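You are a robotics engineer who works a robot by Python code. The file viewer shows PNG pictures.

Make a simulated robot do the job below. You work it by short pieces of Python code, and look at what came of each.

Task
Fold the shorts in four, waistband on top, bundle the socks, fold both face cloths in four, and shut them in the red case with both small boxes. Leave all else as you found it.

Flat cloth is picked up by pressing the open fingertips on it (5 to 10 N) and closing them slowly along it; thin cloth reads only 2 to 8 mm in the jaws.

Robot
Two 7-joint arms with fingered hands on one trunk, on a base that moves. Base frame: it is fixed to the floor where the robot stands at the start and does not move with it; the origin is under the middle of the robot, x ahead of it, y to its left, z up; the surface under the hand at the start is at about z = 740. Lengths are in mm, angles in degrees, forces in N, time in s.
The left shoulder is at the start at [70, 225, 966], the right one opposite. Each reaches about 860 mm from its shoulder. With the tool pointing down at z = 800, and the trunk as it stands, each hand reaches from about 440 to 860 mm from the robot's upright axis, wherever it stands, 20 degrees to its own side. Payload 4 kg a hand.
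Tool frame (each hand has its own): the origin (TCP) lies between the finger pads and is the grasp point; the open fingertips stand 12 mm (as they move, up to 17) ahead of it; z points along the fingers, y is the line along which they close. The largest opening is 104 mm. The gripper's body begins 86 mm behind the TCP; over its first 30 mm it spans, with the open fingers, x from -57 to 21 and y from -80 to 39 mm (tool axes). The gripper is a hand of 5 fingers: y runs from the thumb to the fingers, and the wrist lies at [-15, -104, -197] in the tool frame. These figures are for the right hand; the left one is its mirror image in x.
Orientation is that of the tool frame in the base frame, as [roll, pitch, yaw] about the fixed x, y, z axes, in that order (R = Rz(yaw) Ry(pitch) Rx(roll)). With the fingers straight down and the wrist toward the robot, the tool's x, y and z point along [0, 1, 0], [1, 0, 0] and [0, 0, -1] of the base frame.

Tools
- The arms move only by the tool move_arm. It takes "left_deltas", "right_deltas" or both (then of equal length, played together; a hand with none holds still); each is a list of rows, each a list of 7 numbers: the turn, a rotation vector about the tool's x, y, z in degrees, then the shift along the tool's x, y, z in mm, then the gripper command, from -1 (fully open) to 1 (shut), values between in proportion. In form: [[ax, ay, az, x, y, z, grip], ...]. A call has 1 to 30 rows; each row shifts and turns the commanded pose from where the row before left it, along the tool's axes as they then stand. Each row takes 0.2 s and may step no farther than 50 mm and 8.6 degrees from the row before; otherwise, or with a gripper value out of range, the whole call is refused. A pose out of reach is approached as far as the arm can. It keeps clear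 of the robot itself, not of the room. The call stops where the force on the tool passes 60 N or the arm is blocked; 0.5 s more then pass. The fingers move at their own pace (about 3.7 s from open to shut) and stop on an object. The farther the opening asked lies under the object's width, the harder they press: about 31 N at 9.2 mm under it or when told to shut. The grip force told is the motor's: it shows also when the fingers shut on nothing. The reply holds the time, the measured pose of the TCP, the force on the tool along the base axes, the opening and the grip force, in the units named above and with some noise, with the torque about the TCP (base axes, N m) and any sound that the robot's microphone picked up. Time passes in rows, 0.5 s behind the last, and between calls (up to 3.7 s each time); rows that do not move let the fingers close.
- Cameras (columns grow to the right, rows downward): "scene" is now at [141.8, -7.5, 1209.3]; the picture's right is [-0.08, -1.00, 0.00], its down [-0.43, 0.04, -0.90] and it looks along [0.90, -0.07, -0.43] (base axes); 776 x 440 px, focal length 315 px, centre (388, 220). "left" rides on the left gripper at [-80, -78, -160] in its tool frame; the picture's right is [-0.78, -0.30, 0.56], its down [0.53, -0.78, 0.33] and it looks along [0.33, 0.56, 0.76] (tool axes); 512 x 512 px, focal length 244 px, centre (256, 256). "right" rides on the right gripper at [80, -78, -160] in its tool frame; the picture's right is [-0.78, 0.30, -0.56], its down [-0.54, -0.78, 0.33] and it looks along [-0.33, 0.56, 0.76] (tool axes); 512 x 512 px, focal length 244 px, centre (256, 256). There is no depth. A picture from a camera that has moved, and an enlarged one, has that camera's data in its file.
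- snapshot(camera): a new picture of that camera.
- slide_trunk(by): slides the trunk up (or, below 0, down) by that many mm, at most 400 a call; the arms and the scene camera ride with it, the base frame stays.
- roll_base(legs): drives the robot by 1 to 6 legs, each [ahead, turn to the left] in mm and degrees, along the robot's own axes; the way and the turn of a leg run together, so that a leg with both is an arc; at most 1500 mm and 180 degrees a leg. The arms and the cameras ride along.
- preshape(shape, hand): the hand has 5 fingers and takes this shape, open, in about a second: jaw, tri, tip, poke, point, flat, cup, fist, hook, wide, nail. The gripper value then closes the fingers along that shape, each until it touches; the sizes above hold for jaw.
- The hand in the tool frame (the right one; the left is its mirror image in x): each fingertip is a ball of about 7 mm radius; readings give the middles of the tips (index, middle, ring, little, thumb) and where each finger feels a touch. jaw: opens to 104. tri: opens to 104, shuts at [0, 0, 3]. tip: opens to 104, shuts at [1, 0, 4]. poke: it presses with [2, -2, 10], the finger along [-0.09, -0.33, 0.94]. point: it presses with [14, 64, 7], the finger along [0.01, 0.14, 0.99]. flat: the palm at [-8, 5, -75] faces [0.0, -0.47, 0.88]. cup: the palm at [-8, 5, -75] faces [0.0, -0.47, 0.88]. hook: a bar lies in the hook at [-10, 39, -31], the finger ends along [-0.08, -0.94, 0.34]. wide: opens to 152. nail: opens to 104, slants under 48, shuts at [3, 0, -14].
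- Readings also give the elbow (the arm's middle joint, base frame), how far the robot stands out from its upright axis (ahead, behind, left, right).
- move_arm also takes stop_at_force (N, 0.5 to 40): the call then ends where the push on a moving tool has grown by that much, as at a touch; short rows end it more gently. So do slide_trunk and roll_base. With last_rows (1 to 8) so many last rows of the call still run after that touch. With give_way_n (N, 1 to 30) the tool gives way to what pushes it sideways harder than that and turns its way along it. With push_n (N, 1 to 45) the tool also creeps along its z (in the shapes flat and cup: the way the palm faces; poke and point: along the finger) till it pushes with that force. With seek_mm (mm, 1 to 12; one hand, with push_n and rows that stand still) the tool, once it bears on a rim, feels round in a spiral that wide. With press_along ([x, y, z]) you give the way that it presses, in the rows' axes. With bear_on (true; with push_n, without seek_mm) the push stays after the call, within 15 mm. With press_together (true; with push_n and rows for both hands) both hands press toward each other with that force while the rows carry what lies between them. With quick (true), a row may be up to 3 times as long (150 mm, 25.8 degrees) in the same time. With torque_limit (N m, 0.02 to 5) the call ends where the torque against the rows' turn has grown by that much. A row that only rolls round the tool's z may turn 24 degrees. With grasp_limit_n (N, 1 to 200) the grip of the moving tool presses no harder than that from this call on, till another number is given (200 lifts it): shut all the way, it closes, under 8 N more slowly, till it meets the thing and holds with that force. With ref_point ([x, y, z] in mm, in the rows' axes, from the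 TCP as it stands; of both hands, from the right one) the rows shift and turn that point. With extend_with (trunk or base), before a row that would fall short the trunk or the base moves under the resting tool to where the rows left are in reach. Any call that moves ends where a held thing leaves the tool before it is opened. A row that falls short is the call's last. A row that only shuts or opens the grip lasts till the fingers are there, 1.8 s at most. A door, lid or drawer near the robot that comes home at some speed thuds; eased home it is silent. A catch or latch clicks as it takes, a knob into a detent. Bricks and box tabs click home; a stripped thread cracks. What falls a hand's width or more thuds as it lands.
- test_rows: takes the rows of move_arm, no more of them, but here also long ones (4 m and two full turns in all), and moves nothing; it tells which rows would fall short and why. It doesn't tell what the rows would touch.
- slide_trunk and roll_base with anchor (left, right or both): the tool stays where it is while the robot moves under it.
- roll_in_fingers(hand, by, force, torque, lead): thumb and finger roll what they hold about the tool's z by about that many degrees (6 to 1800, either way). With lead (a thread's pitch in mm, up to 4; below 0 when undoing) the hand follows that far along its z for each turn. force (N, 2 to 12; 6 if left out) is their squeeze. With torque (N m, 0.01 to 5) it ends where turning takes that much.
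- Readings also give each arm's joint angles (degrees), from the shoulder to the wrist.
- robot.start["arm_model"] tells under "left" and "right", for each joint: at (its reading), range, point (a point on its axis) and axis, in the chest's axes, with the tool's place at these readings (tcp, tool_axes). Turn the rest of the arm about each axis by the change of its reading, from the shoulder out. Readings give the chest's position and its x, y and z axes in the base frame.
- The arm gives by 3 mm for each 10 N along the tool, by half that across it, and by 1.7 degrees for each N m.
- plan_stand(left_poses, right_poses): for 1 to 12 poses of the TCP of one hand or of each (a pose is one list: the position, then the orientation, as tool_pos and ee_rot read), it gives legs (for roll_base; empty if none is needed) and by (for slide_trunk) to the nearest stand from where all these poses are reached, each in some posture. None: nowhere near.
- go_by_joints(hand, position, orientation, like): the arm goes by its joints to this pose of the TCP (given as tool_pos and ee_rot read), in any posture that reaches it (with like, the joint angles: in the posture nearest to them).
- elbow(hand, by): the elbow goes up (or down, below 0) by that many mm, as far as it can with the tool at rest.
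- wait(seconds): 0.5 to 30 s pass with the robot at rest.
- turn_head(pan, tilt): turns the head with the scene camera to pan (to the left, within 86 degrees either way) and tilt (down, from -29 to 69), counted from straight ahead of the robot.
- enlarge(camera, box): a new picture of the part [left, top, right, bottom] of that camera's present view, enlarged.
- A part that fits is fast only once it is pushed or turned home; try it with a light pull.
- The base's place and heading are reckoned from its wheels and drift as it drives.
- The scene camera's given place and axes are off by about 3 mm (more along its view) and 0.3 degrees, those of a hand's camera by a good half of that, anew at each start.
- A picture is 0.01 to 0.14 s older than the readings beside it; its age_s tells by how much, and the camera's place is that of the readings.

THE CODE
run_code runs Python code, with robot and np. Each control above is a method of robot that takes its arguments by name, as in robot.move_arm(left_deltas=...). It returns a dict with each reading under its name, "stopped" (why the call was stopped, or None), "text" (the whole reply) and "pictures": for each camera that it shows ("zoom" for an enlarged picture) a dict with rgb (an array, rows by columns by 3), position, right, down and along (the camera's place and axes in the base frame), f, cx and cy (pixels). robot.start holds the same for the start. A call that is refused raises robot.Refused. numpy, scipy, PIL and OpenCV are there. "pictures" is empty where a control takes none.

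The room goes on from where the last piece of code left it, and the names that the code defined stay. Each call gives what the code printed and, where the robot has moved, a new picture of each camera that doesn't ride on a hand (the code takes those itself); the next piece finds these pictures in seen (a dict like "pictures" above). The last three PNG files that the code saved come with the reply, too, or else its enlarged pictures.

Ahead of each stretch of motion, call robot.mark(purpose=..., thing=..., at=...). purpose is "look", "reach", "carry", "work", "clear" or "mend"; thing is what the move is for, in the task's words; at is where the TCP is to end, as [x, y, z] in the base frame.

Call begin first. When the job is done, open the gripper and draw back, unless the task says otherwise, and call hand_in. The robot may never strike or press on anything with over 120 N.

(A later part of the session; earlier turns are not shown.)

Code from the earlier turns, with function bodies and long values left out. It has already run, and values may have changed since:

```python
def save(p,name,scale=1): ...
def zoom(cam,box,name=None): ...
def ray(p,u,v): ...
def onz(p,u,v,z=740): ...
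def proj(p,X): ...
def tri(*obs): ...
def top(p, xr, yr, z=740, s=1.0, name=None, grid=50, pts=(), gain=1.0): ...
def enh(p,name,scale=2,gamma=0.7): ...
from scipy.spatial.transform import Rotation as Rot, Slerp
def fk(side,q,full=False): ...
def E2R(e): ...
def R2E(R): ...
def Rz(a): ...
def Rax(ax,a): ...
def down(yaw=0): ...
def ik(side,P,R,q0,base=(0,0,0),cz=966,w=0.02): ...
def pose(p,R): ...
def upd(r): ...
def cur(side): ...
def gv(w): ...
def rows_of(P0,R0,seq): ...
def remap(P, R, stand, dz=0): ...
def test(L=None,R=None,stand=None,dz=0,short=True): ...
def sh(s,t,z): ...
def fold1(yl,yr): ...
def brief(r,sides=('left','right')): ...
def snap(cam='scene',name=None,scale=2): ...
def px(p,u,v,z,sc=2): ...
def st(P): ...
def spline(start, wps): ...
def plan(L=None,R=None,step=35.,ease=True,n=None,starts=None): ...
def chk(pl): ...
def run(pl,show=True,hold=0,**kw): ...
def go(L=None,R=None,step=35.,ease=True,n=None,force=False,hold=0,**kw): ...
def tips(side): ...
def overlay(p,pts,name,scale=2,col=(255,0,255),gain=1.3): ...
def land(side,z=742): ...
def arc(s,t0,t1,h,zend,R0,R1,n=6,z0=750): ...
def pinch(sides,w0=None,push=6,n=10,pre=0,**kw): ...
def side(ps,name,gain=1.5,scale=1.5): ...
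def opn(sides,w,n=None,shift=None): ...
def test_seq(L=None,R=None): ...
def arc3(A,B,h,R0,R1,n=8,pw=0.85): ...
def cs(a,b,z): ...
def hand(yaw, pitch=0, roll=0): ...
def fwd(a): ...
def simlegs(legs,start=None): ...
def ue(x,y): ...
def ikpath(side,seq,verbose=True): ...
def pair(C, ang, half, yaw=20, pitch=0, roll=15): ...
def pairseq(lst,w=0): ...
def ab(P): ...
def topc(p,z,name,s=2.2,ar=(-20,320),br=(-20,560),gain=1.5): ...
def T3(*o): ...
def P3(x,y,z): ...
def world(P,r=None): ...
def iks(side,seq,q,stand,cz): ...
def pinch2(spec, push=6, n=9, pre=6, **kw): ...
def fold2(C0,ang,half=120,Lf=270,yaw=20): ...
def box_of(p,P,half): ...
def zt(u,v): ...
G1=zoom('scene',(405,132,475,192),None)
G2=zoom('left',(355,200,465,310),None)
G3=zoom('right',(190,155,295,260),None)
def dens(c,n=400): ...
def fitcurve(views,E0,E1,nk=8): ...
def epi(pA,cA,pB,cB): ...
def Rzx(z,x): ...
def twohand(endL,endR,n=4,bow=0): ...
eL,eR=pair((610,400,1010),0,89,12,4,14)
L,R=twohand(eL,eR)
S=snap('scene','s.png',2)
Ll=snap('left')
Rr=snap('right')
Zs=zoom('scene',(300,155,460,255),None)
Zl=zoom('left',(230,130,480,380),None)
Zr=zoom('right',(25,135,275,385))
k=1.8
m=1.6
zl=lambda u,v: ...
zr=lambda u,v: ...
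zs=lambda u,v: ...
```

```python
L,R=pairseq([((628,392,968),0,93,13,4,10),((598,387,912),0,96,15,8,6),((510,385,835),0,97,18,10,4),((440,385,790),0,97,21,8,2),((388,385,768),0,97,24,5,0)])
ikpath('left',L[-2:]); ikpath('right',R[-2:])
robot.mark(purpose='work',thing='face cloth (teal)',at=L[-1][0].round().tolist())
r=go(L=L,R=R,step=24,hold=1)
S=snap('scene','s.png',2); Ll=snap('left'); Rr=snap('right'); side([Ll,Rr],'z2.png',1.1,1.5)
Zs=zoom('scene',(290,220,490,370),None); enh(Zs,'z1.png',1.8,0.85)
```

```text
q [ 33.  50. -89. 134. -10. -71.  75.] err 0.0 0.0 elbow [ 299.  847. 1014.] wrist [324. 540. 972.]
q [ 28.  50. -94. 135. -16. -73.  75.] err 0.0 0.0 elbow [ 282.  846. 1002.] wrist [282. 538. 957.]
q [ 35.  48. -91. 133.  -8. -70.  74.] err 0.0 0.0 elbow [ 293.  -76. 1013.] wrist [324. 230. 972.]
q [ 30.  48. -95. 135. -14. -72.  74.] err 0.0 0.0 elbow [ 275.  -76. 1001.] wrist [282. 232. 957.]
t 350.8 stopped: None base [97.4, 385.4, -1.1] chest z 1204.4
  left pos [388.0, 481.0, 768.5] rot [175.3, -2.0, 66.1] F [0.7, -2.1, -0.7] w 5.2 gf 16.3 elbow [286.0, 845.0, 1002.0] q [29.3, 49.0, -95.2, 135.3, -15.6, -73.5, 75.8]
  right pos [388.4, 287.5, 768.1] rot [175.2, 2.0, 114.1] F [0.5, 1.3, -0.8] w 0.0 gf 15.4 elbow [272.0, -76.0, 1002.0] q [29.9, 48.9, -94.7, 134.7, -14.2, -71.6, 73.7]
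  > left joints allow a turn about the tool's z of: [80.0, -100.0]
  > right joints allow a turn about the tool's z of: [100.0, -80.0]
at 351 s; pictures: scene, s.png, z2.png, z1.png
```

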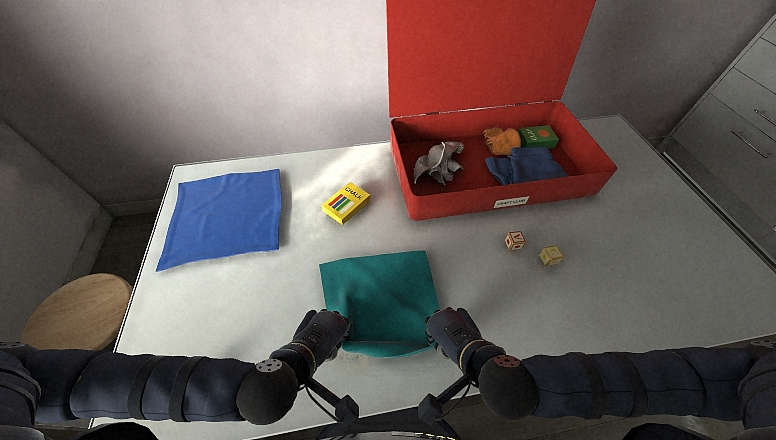

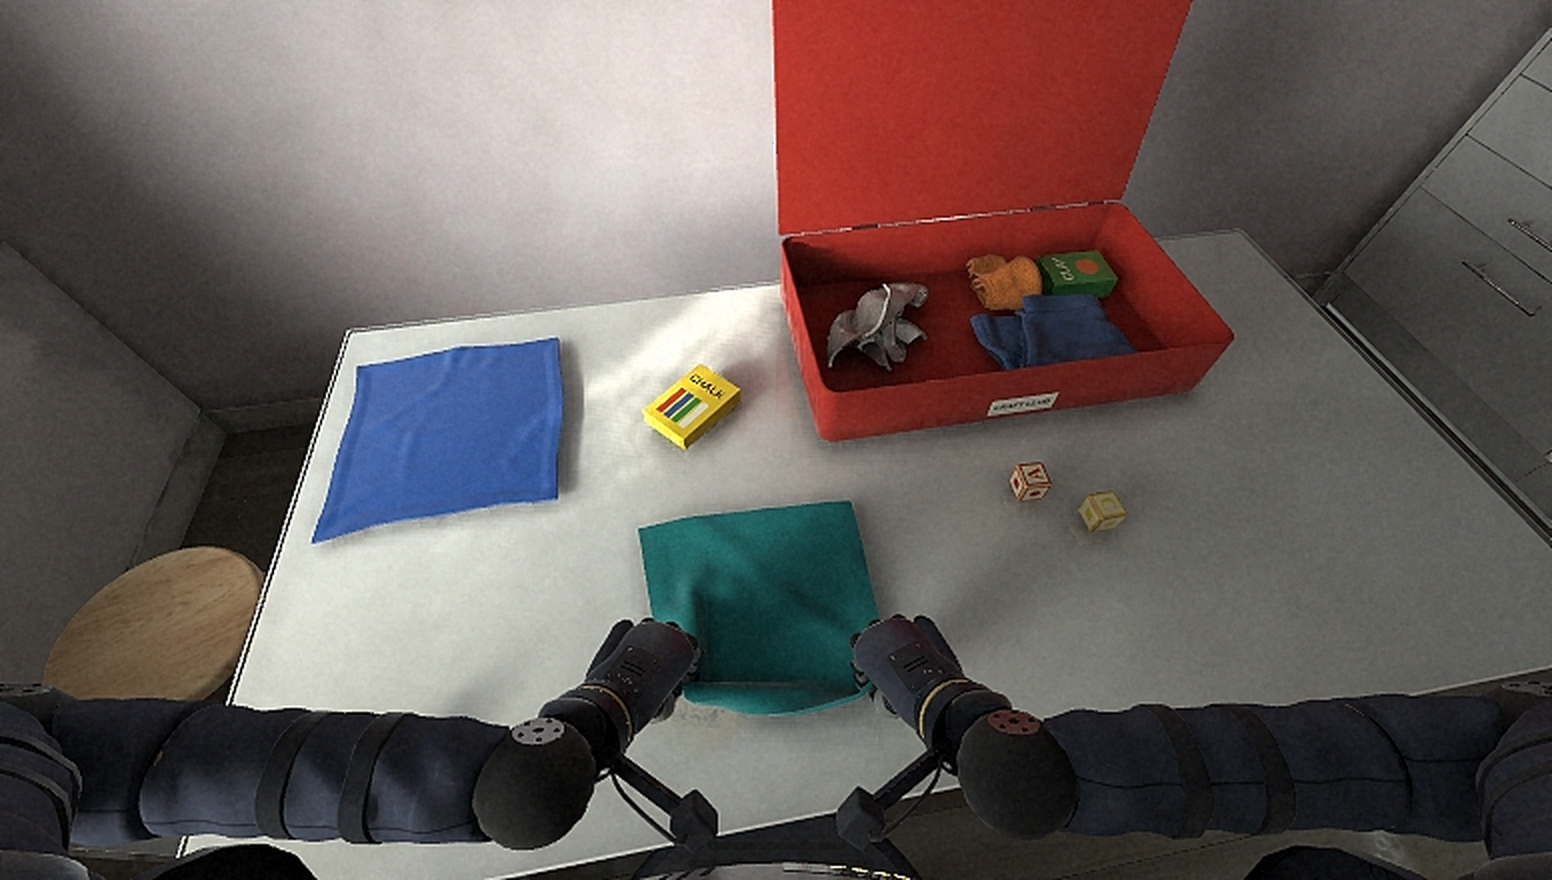

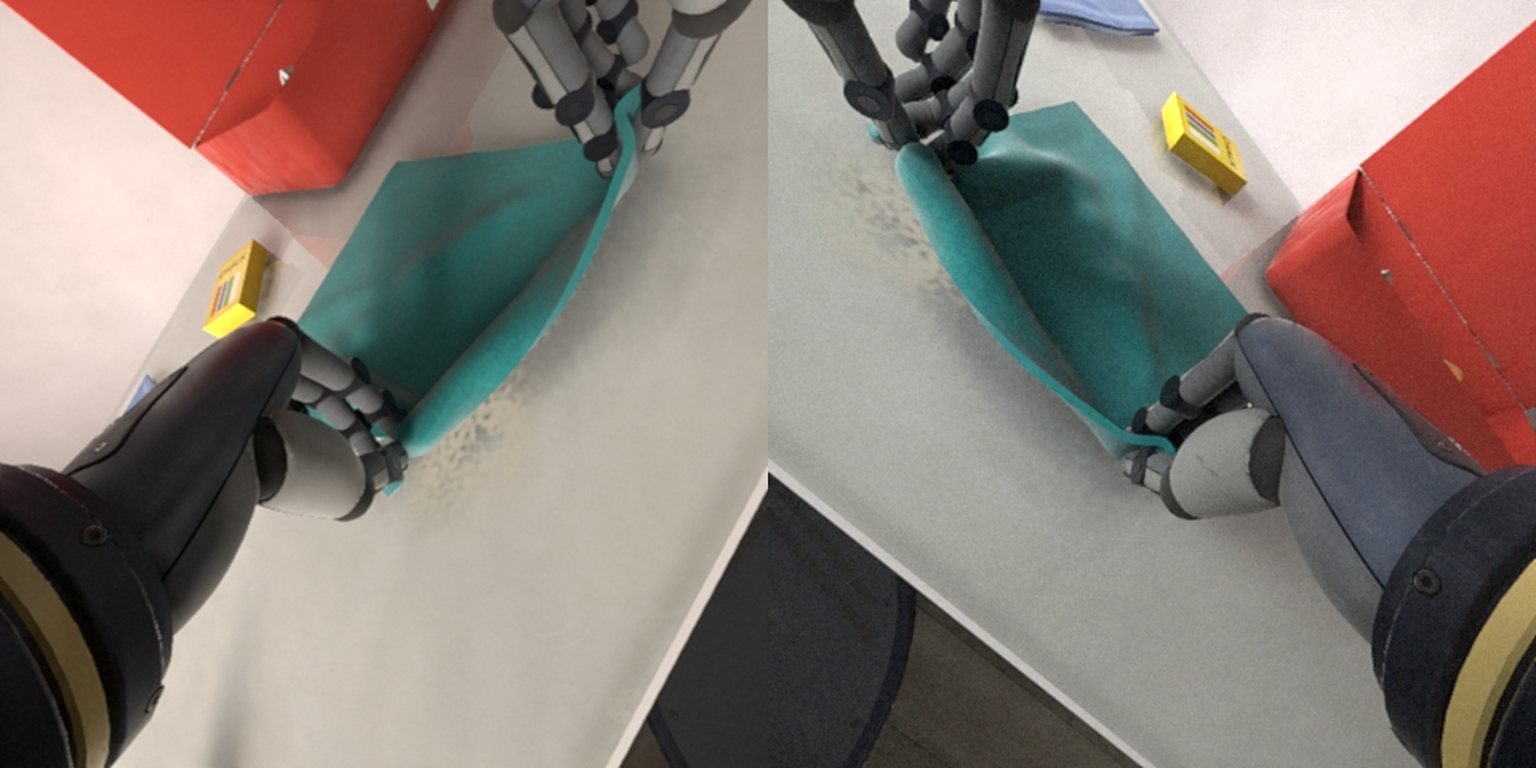

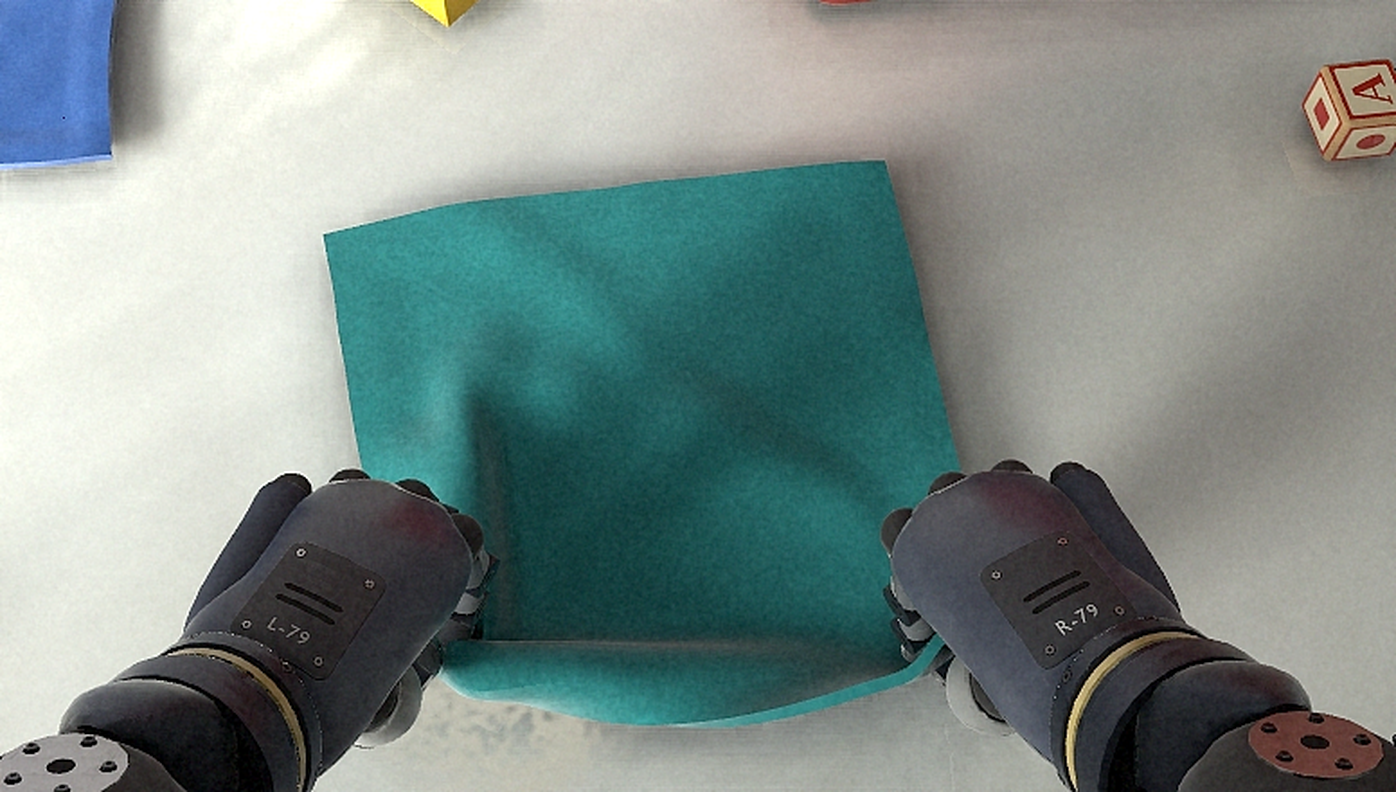

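```python
FLc=onz(Zs,324/1.8,235/1.8,747); FRc=onz(Zs,885/1.8,161/1.8,747); print(FLc,FRc,np.linalg.norm(FLc-FRc))
print(tri((Zs,324/1.8,235/1.8),(Rr,(1074-768)/1.5,102/1.5)),tri((Zs,885/1.8,161/1.8),(Ll,397/1.5,162/1.5)))
top(Zs,(330,640),(220,580),z=747,s=3,name='t.png',grid=20,gain=1.3,pts=list(land('left'))+list(land('right')))
Zl=zoom('left',(200,230,340,370),None); Zr=zoom('right',(30,50,170,190)); side([Zl,Zr],'z2.png',1.3,1.6)
Zl2=zoom('left',(350,20,490,160),None); Zr2=zoom('right',(180,230,320,370)); side([Zl2,Zr2],'z3.png',1.3,1.6)
```

```text
[573.46300177 540.21378392 747.        ] [606.75902659 287.38240943 747.        ] 255.01437056906005
(array([572.9, 540.9, 746.8]), [0.9, 0.9]) (array([608.2, 288.2, 745.7]), [1.2, 1.2])
at 351 s; pictures: t.png, z2.png, z3.png
```

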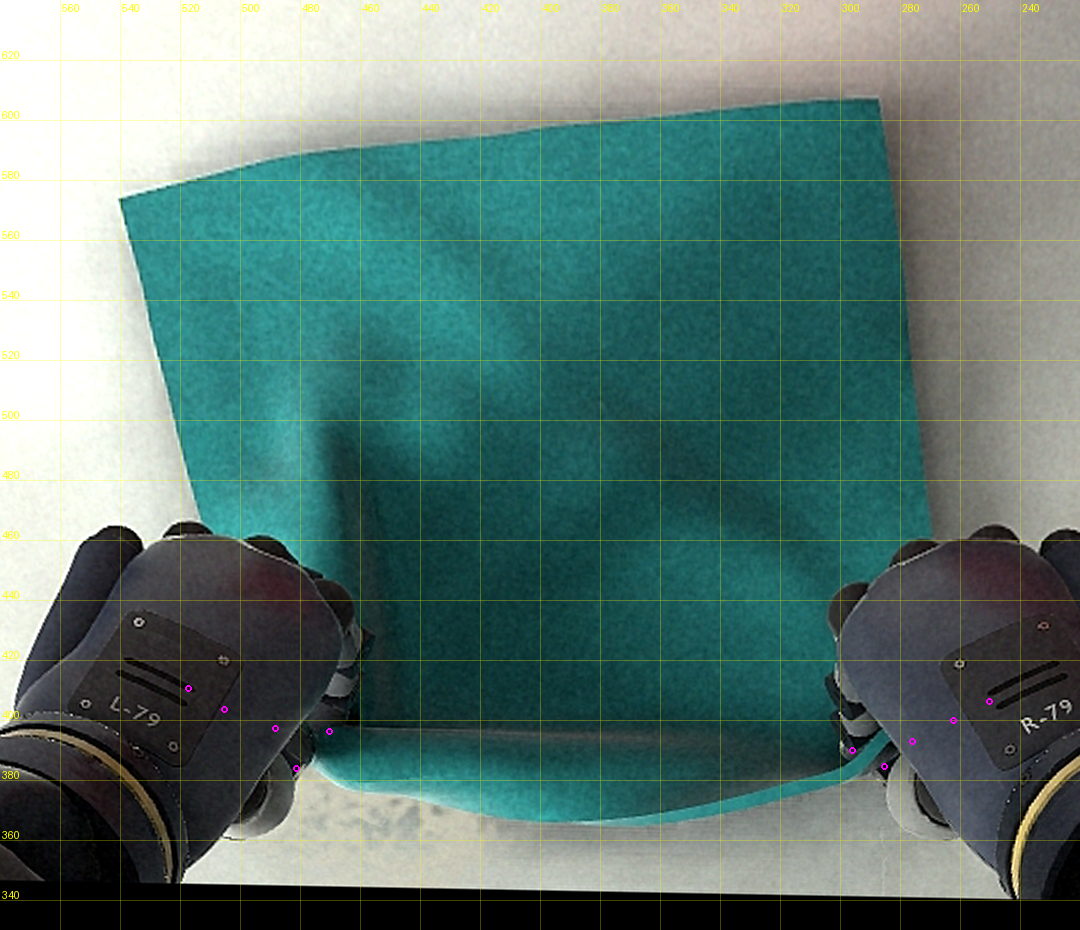

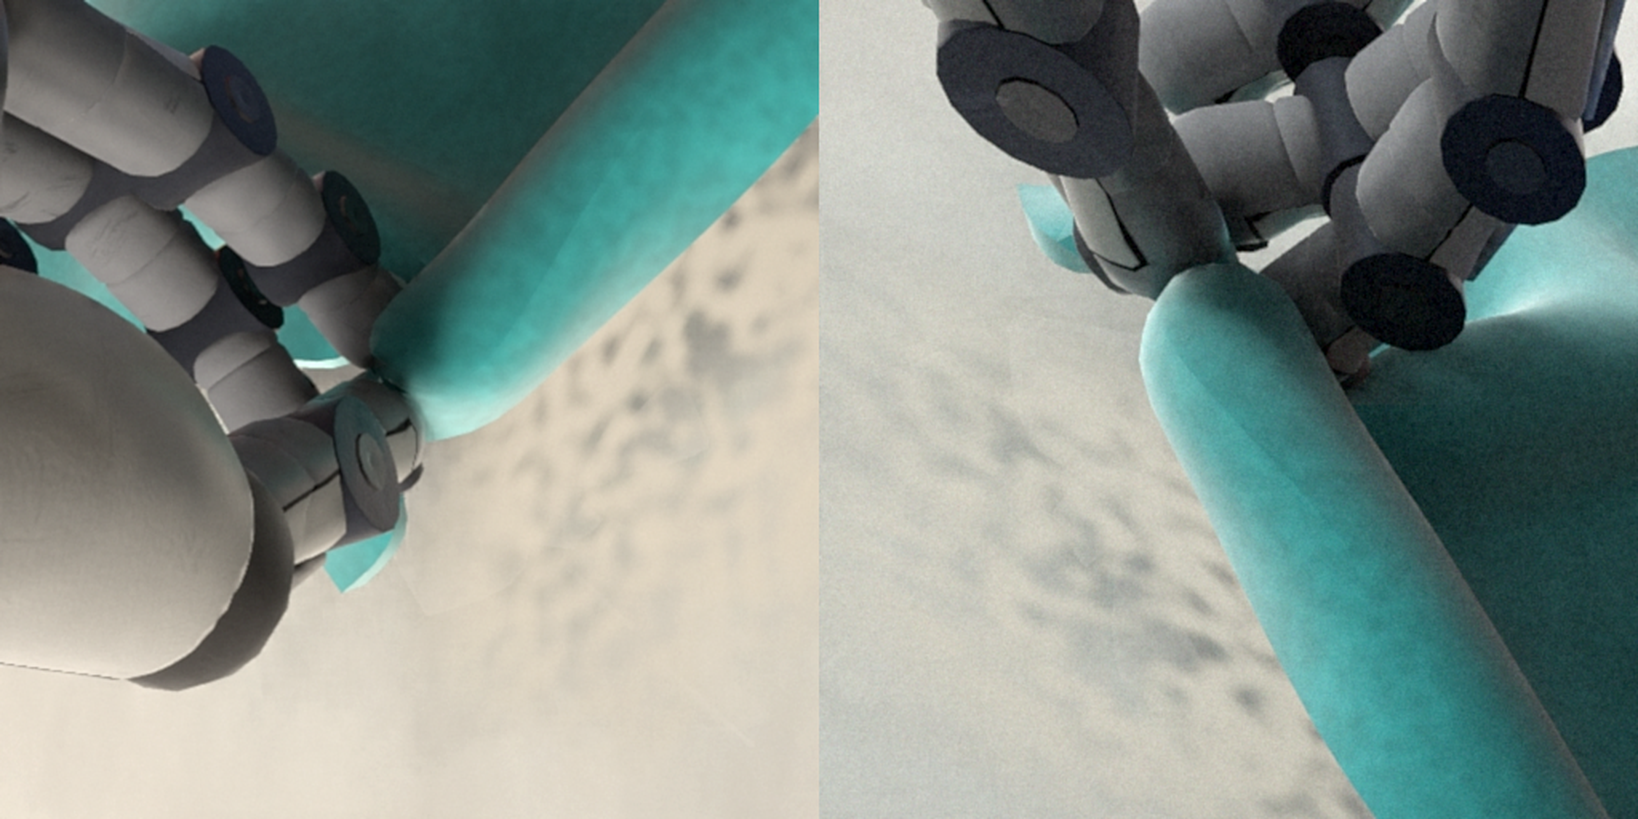

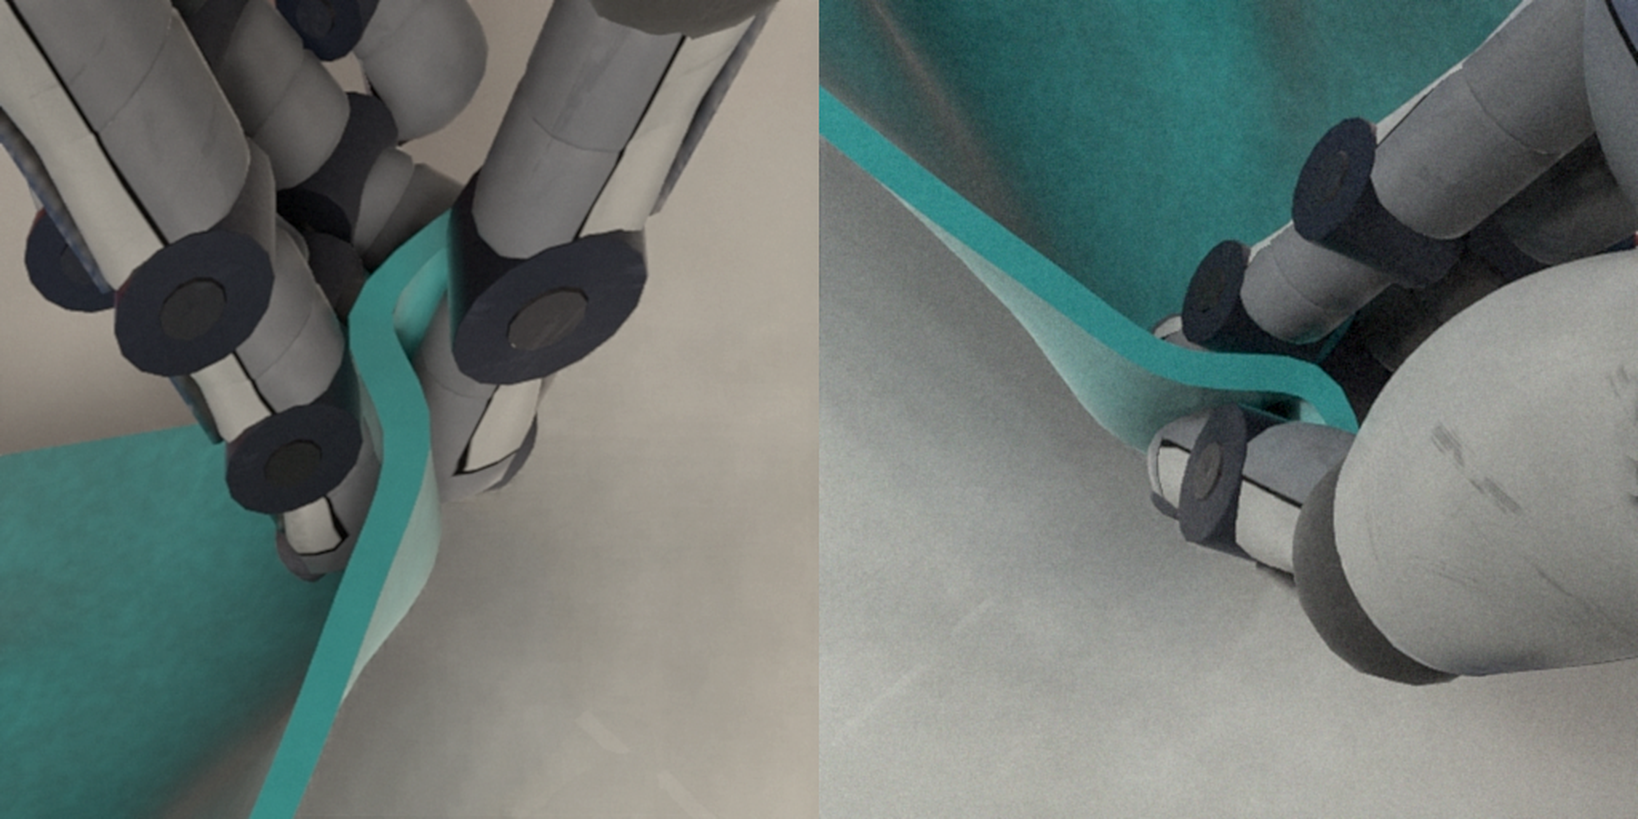

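```python
(Pl,Rl),(Pr,Rr_)=cur('left'),cur('right')
BL=np.array([531.,499,767]); BR=np.array([581.,304,767])
L=arc3(Pl,BL,52,Rl,hand(-4,-30,0),6); R=arc3(Pr,BR,66,Rr_,hand(20,-30,0),6)
robot.mark(purpose='work',thing='face cloth (teal)',at=BL.tolist())
r=go(L=L,R=R,step=20,hold=1)
S=snap('scene'); Ll=snap('left'); Rr=snap('right'); side([Ll,Rr],'z2.png',1.1,1.5)
Zs=zoom('scene',(290,200,490,350),None); enh(Zs,'z1.png',1.8,0.85)
top(Zs,(400,680),(220,580),z=750,s=3,name='t.png',grid=20,gain=1.3,pts=[FLc,FRc])
```

```text
t 354.7 stopped: None base [97.4, 385.4, -1.1] chest z 1203.7
  left pos [530.7, 498.8, 766.7] rot [-150.0, 0.2, 86.0] F [2.2, -0.2, -1.4] w 4.9 gf 16.4 elbow [389.0, 783.0, 1026.0] q [49.7, 35.5, -76.4, 100.9, 50.3, -81.7, 60.6]
  right pos [581.1, 304.2, 766.8] rot [-149.7, -0.2, 110.2] F [0.0, 1.3, 0.5] w 0.0 gf 15.3 elbow [419.0, 41.0, 1035.0] q [56.2, 23.9, -79.1, 84.5, 55.7, -78.2, 38.8]
  > left joints allow a turn about the tool's z of: [150.0, -140.0]
  > right joints allow a turn about the tool's z of: [110.0, -90.0]
at 355 s; pictures: scene, z2.png, z1.png, t.png
```

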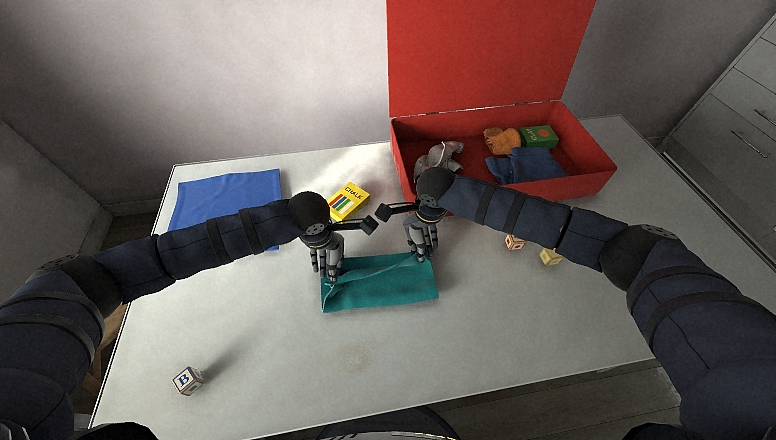

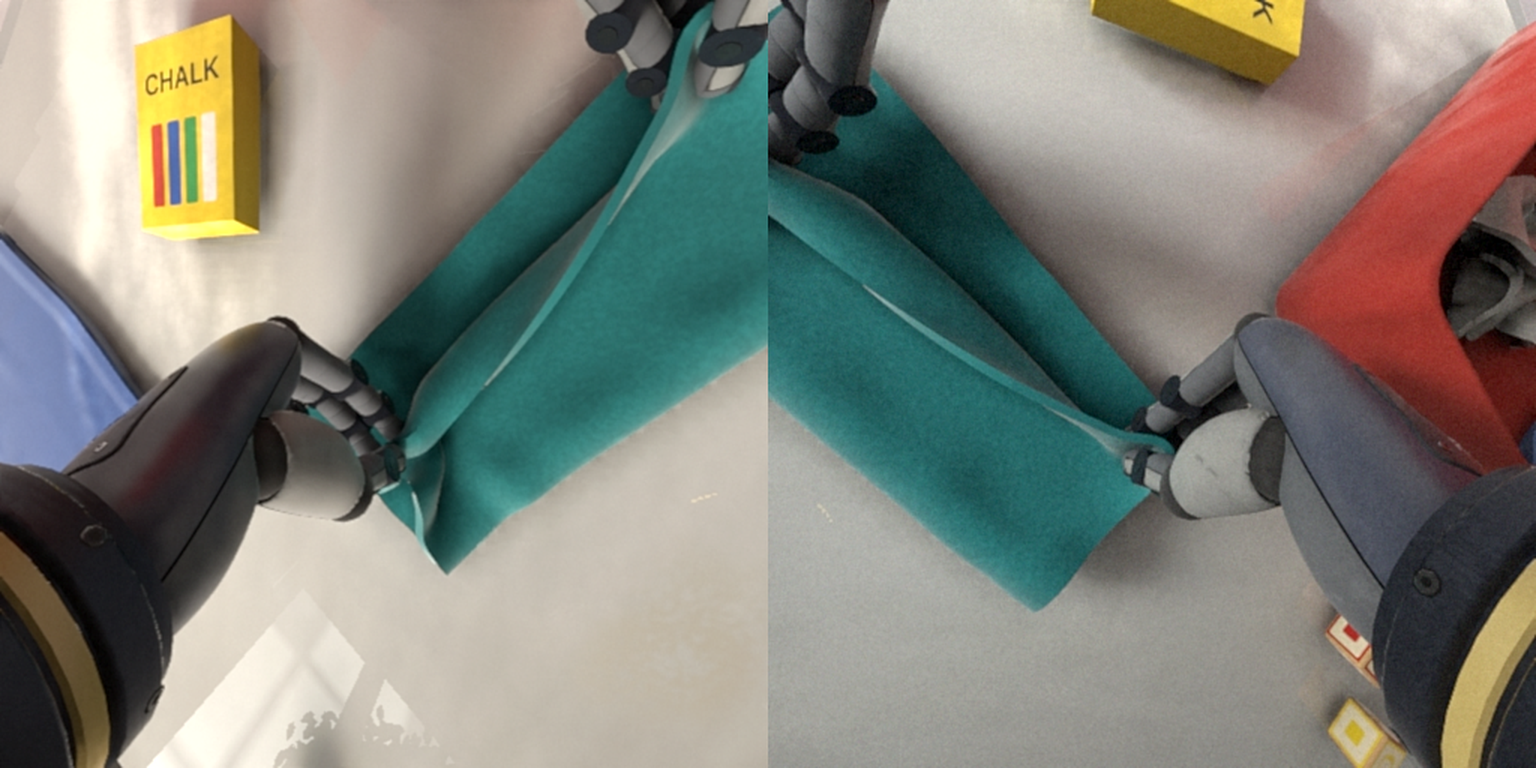

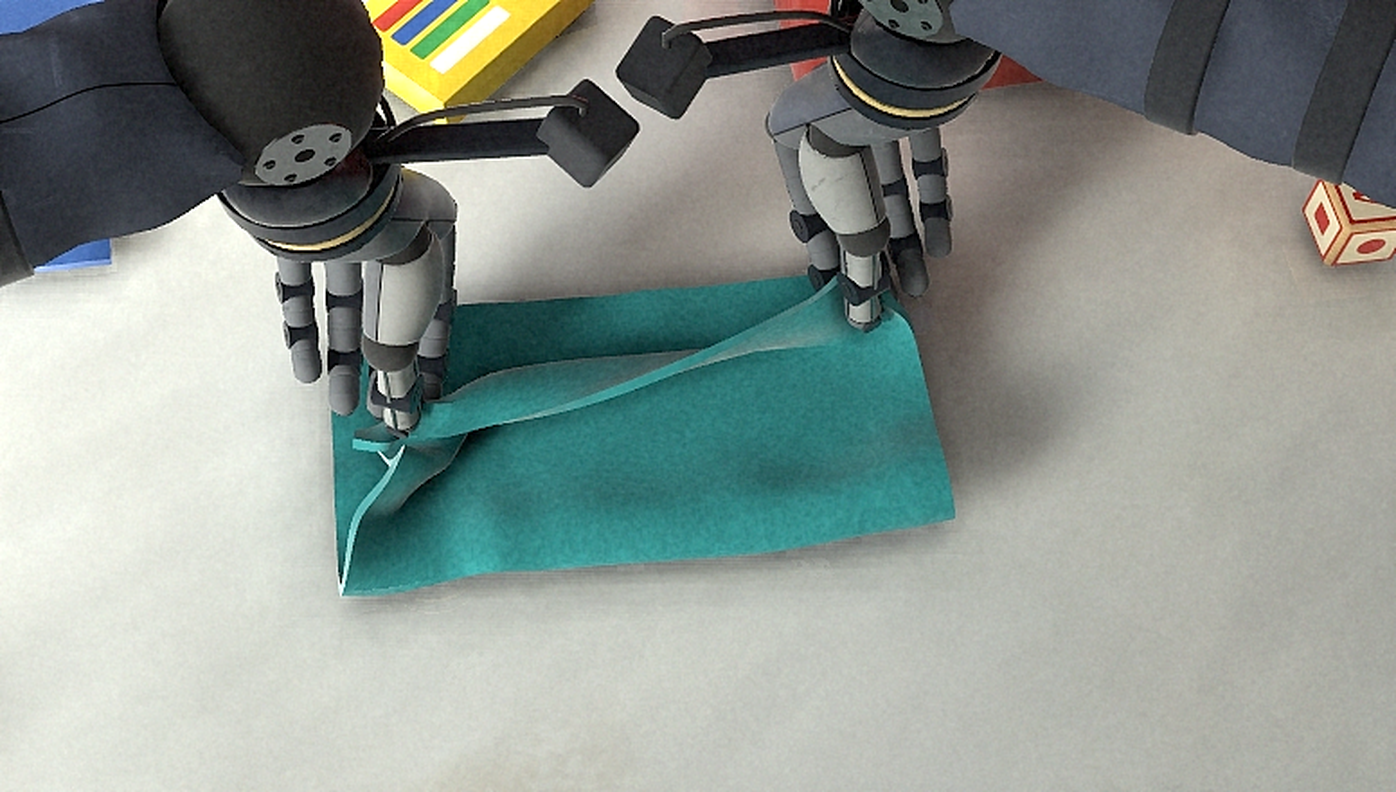

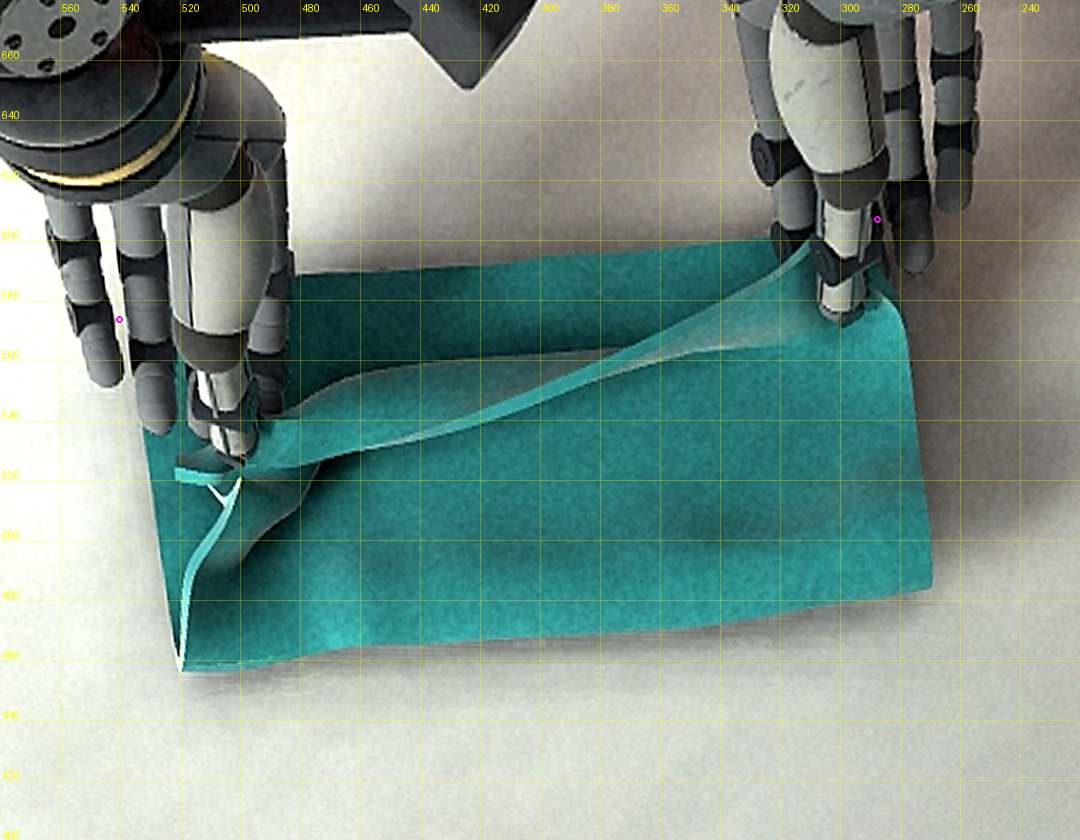

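```python
(Pl,Rl),(Pr,Rr_)=cur('left'),cur('right')
r=go(L=[(Pl+[-1,9,0],Rl,0)],n=2)
robot.mark(purpose='clear',thing='face cloth (teal)',at=[570,540,850])
opn(['left','right'],26)
(Pl,Rl),(Pr,Rr_)=cur('left'),cur('right')
L=[(Pl+[26,8,5],Rl,28),(Pl+[48,20,24],hand(-10,-24,0),34),(Pl+[45,32,85],hand(-35,-8,0),40)]
R=[(Pr+[20,0,6],Rr_,28),(Pr+[36,-6,26],hand(24,-24,0),34),(Pr+[15,-25,85],hand(45,-8,0),40)]
r=go(L=L,R=R,step=22)
S=snap('scene'); Ll=snap('left'); Rr=snap('right'); side([Ll,Rr],'z2.png',1.1,1.5)
Zs=zoom('scene',(290,200,490,350),None); enh(Zs,'z1.png',1.8,0.85)
top(Zs,(400,680),(220,580),z=752,s=3,name='t.png',grid=20,gain=1.3,pts=[FLc,FRc])
```

```text
t 355.5 stopped: None base [97.4, 385.4, -1.1] chest z 1203.7
  left pos [530.1, 507.3, 767.3] rot [-150.1, 0.3, 85.9] F [0.4, -3.3, -2.3] w 3.9 gf 15.8 elbow [385.0, 790.0, 1028.0] q [49.4, 36.9, -76.0, 101.7, 50.6, -81.2, 59.9]
  > left joints allow a turn about the tool's z of: [150.0, -140.0]
t 359.9 stopped: None base [97.4, 385.4, -1.1] chest z 1203.9
  left pos [575.2, 540.4, 851.7] rot [-171.9, 0.2, 54.9] F [1.4, 0.1, -1.0] w 39.0 gf 0.0 elbow [353.0, 856.0, 1079.0] q [53.4, 52.1, -71.9, 114.5, 52.2, -62.4, 28.6]
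  right pos [595.4, 279.7, 850.9] rot [-172.2, 0.1, 134.7] F [0.6, -0.1, -2.2] w 38.2 gf 0.0 elbow [383.0, -45.0, 1070.0] q [58.0, 41.1, -74.9, 105.8, 56.7, -61.8, 17.9]
  > left joints allow a turn about the tool's z of: [190.0, -140.0]
  > right joints allow a turn about the tool's z of: [150.0, -180.0]
at 360 s; pictures: scene, z2.png, z1.png, t.png
```

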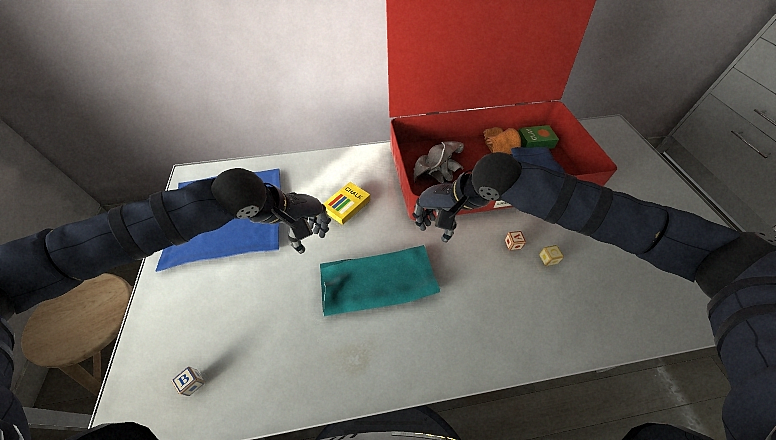

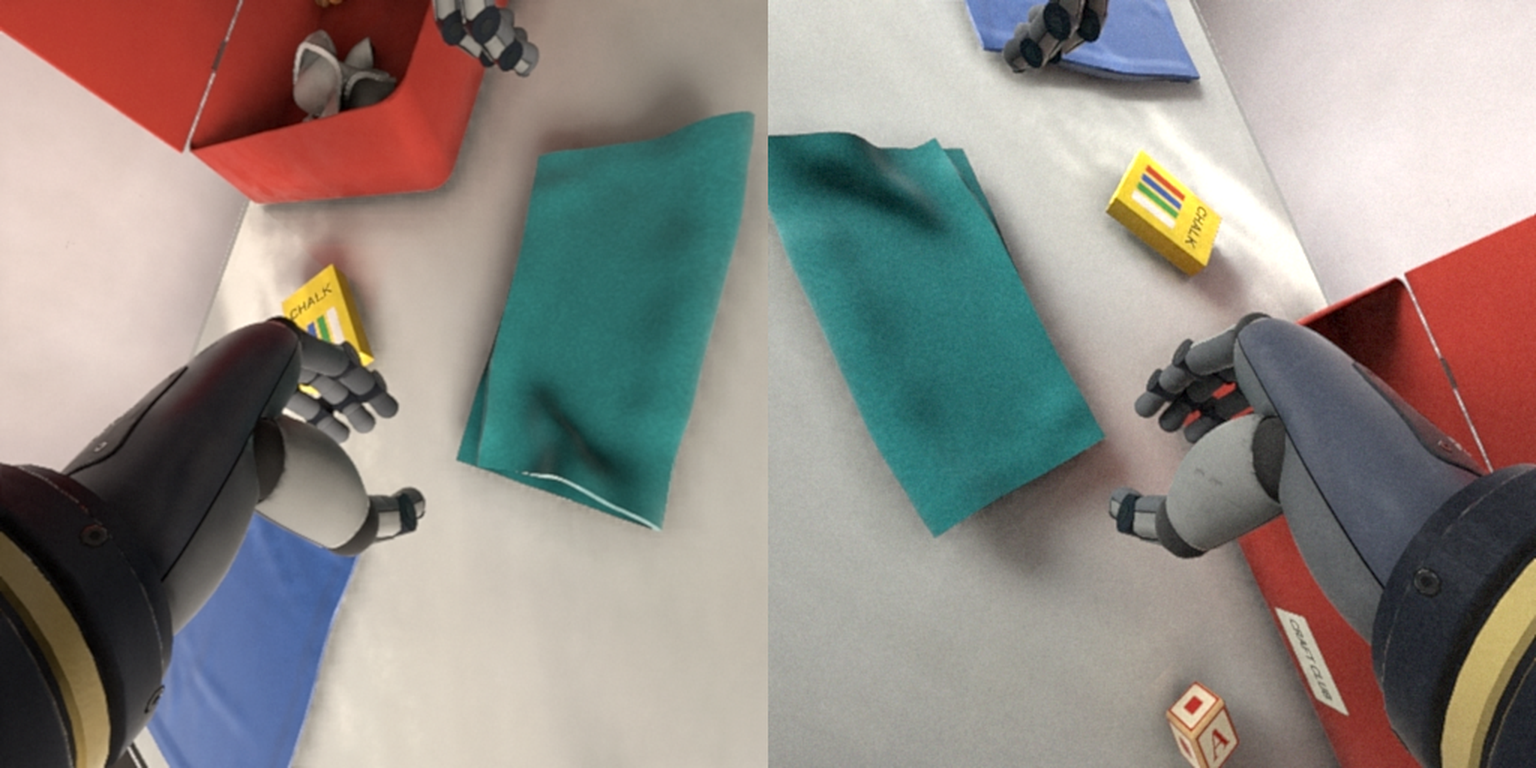

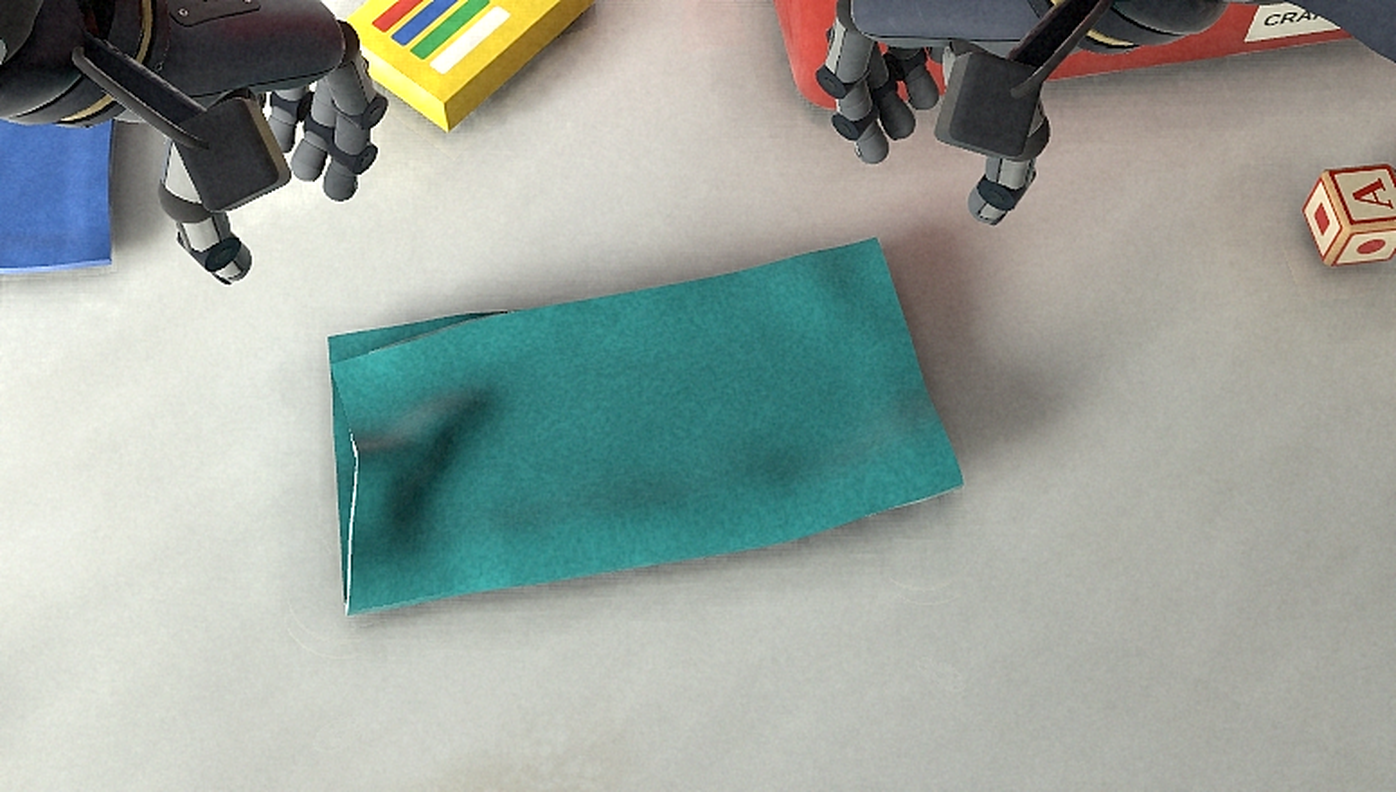

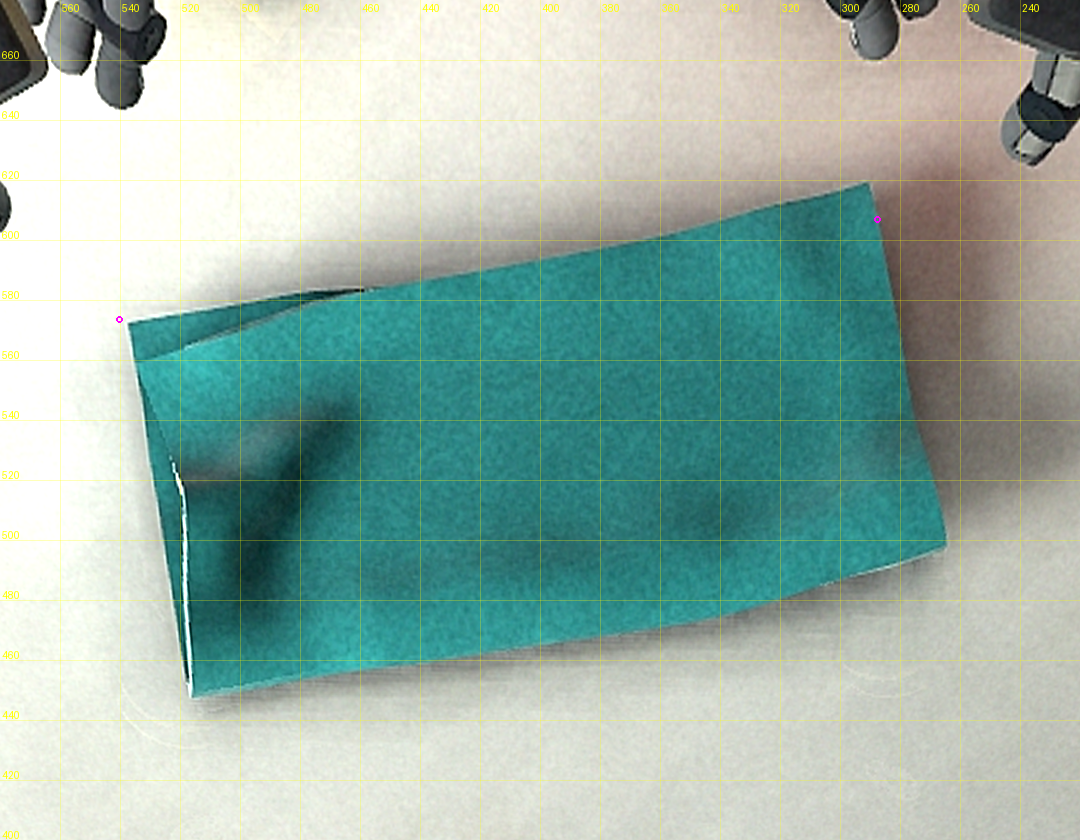

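```python
k=1.8
for nm,o in dict(bulge=((G1,828/k,637/k),(G2,780/2,415/2),(G3,478/2,718/2)),
  rightA=((G1,885/k,523/k),(G3,565/2,685/2)),rightC=((G1,1000/k,490/k),(G3,670/2,760/2)),
  front=((G1,765/k,700/k),(G2,910/2,498/2),(G3,345/2,677/2)),left=((G1,371/k,668/k),(G2,636/2,826/2),(G3,110/2,386/2)),
  arch=((G1,660/k,498/k),(G2,715/2,475/2),(G3,405/2,455/2))).items():
    X,e=tri(*o); print(nm,X,ab(X).round(),e)
Zc=zoom('scene',(380,100,560,215),None)
topc(Zc,755,'t.png',2.5,(-10,320),(-10,400))
topc(G2,765,'t2.png',3,(40,320),(-10,290))
print('teal corners',tri((Zs,962/k,486/k),(Ll,752/1.5,113/1.5),(Rr,(935-768)/1.5,536/1.5)),tri((Zs,877/k,238/k),(Ll,539/1.5,155/1.5),(Rr,(1103-768)/1.5,438/1.5)))
print(tri((Zs,347/k,614/k),(Ll,660/1.5,528/1.5)),tri((Zs,329/k,337/k),(Ll,457/1.5,459/1.5),(Rr,(962-768)/1.5,149/1.5)),tri((Zs,332/k,362/k),(Ll,477/1.5,466/1.5),(Rr,(936-768)/1.5,139/1.5)))
```

```text
bulge [836.7 194.7 750.5] [115. 140. 750.] [4.7, 0.6, 4.5]
rightA [854.2 184.8 764. ] [131. 153. 764.] [1.5, 1.5]
rightC [872.7 155.1 755.3] [145. 185. 755.] [1.9, 1.9]
front [804.1 217.2 764.5] [ 86. 113. 764.] [2.2, 0.9, 1.5]
left [829.8 297.4 747.5] [123.  38. 748.] [2.0, 0.5, 1.5]
arch [826.9 240.2 800.3] [112.  94. 800.] [2.2, 3.0, 1.1]
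teal corners (array([497.4, 265.9, 757.1]), [2.1, 1.9, 0.8]) (array([619.8, 290.6, 751.9]), [0.8, 0.8, 0.2])
(array([451. , 517.9, 743.7]), [0.2, 0.2]) (array([575.8, 538.8, 746.8]), [0.8, 0.7, 0.3]) (array([556.9, 534.2, 758.2]), [1.3, 1.2, 0.4])
at 360 s; pictures: t.png, t2.png
```

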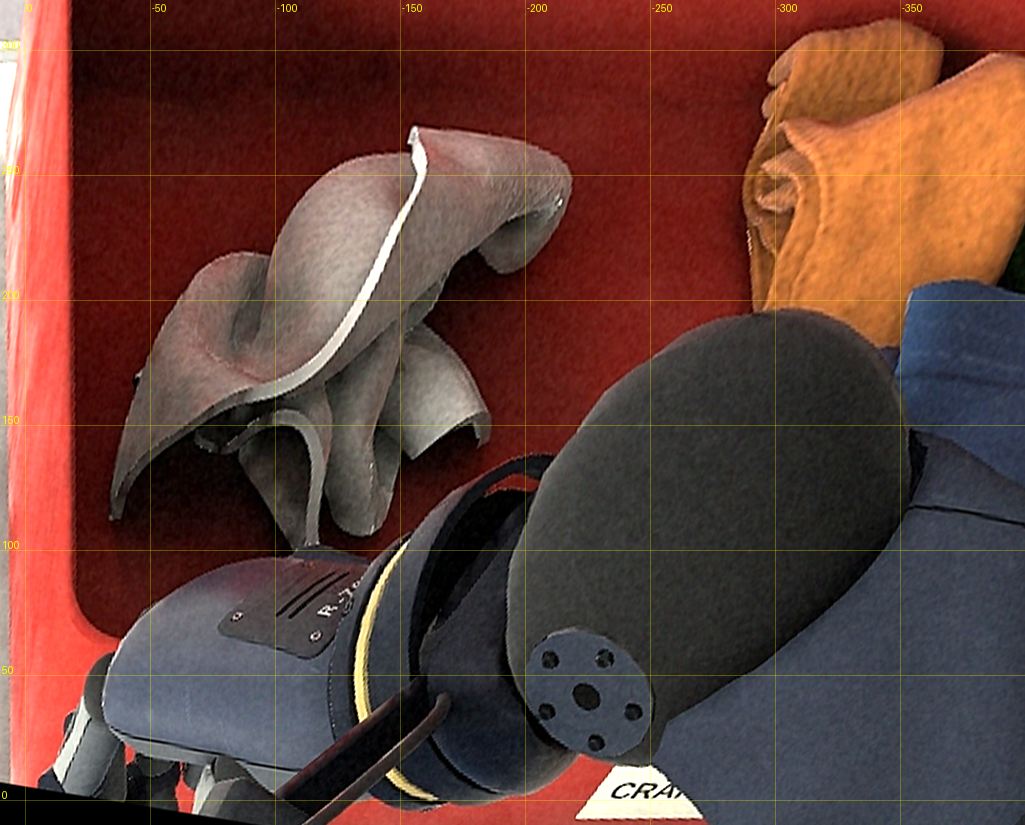

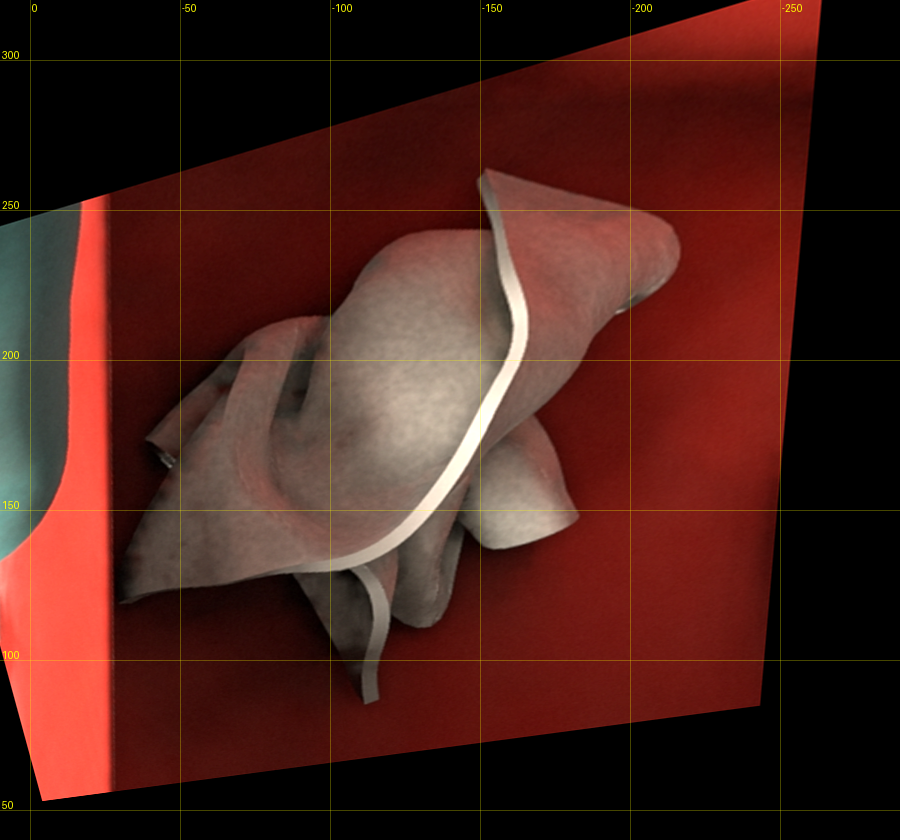

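```python
Zb1=zoom('right',(125,0,295,85),None); enh(Zb1,'z1.png',2.4,0.9)
Zb2=zoom('left',(90,340,260,510),None); Zb3=zoom('left',(300,170,470,340),None)
side([Zb2,Zb3],'z2.png',1.1,1.6)
Zb4=zoom('scene',(150,205,290,280),None); enh(Zb4,'z3.png',1.9,0.9)
```

```text
at 360 s; pictures: z1.png, z2.png, z3.png
```

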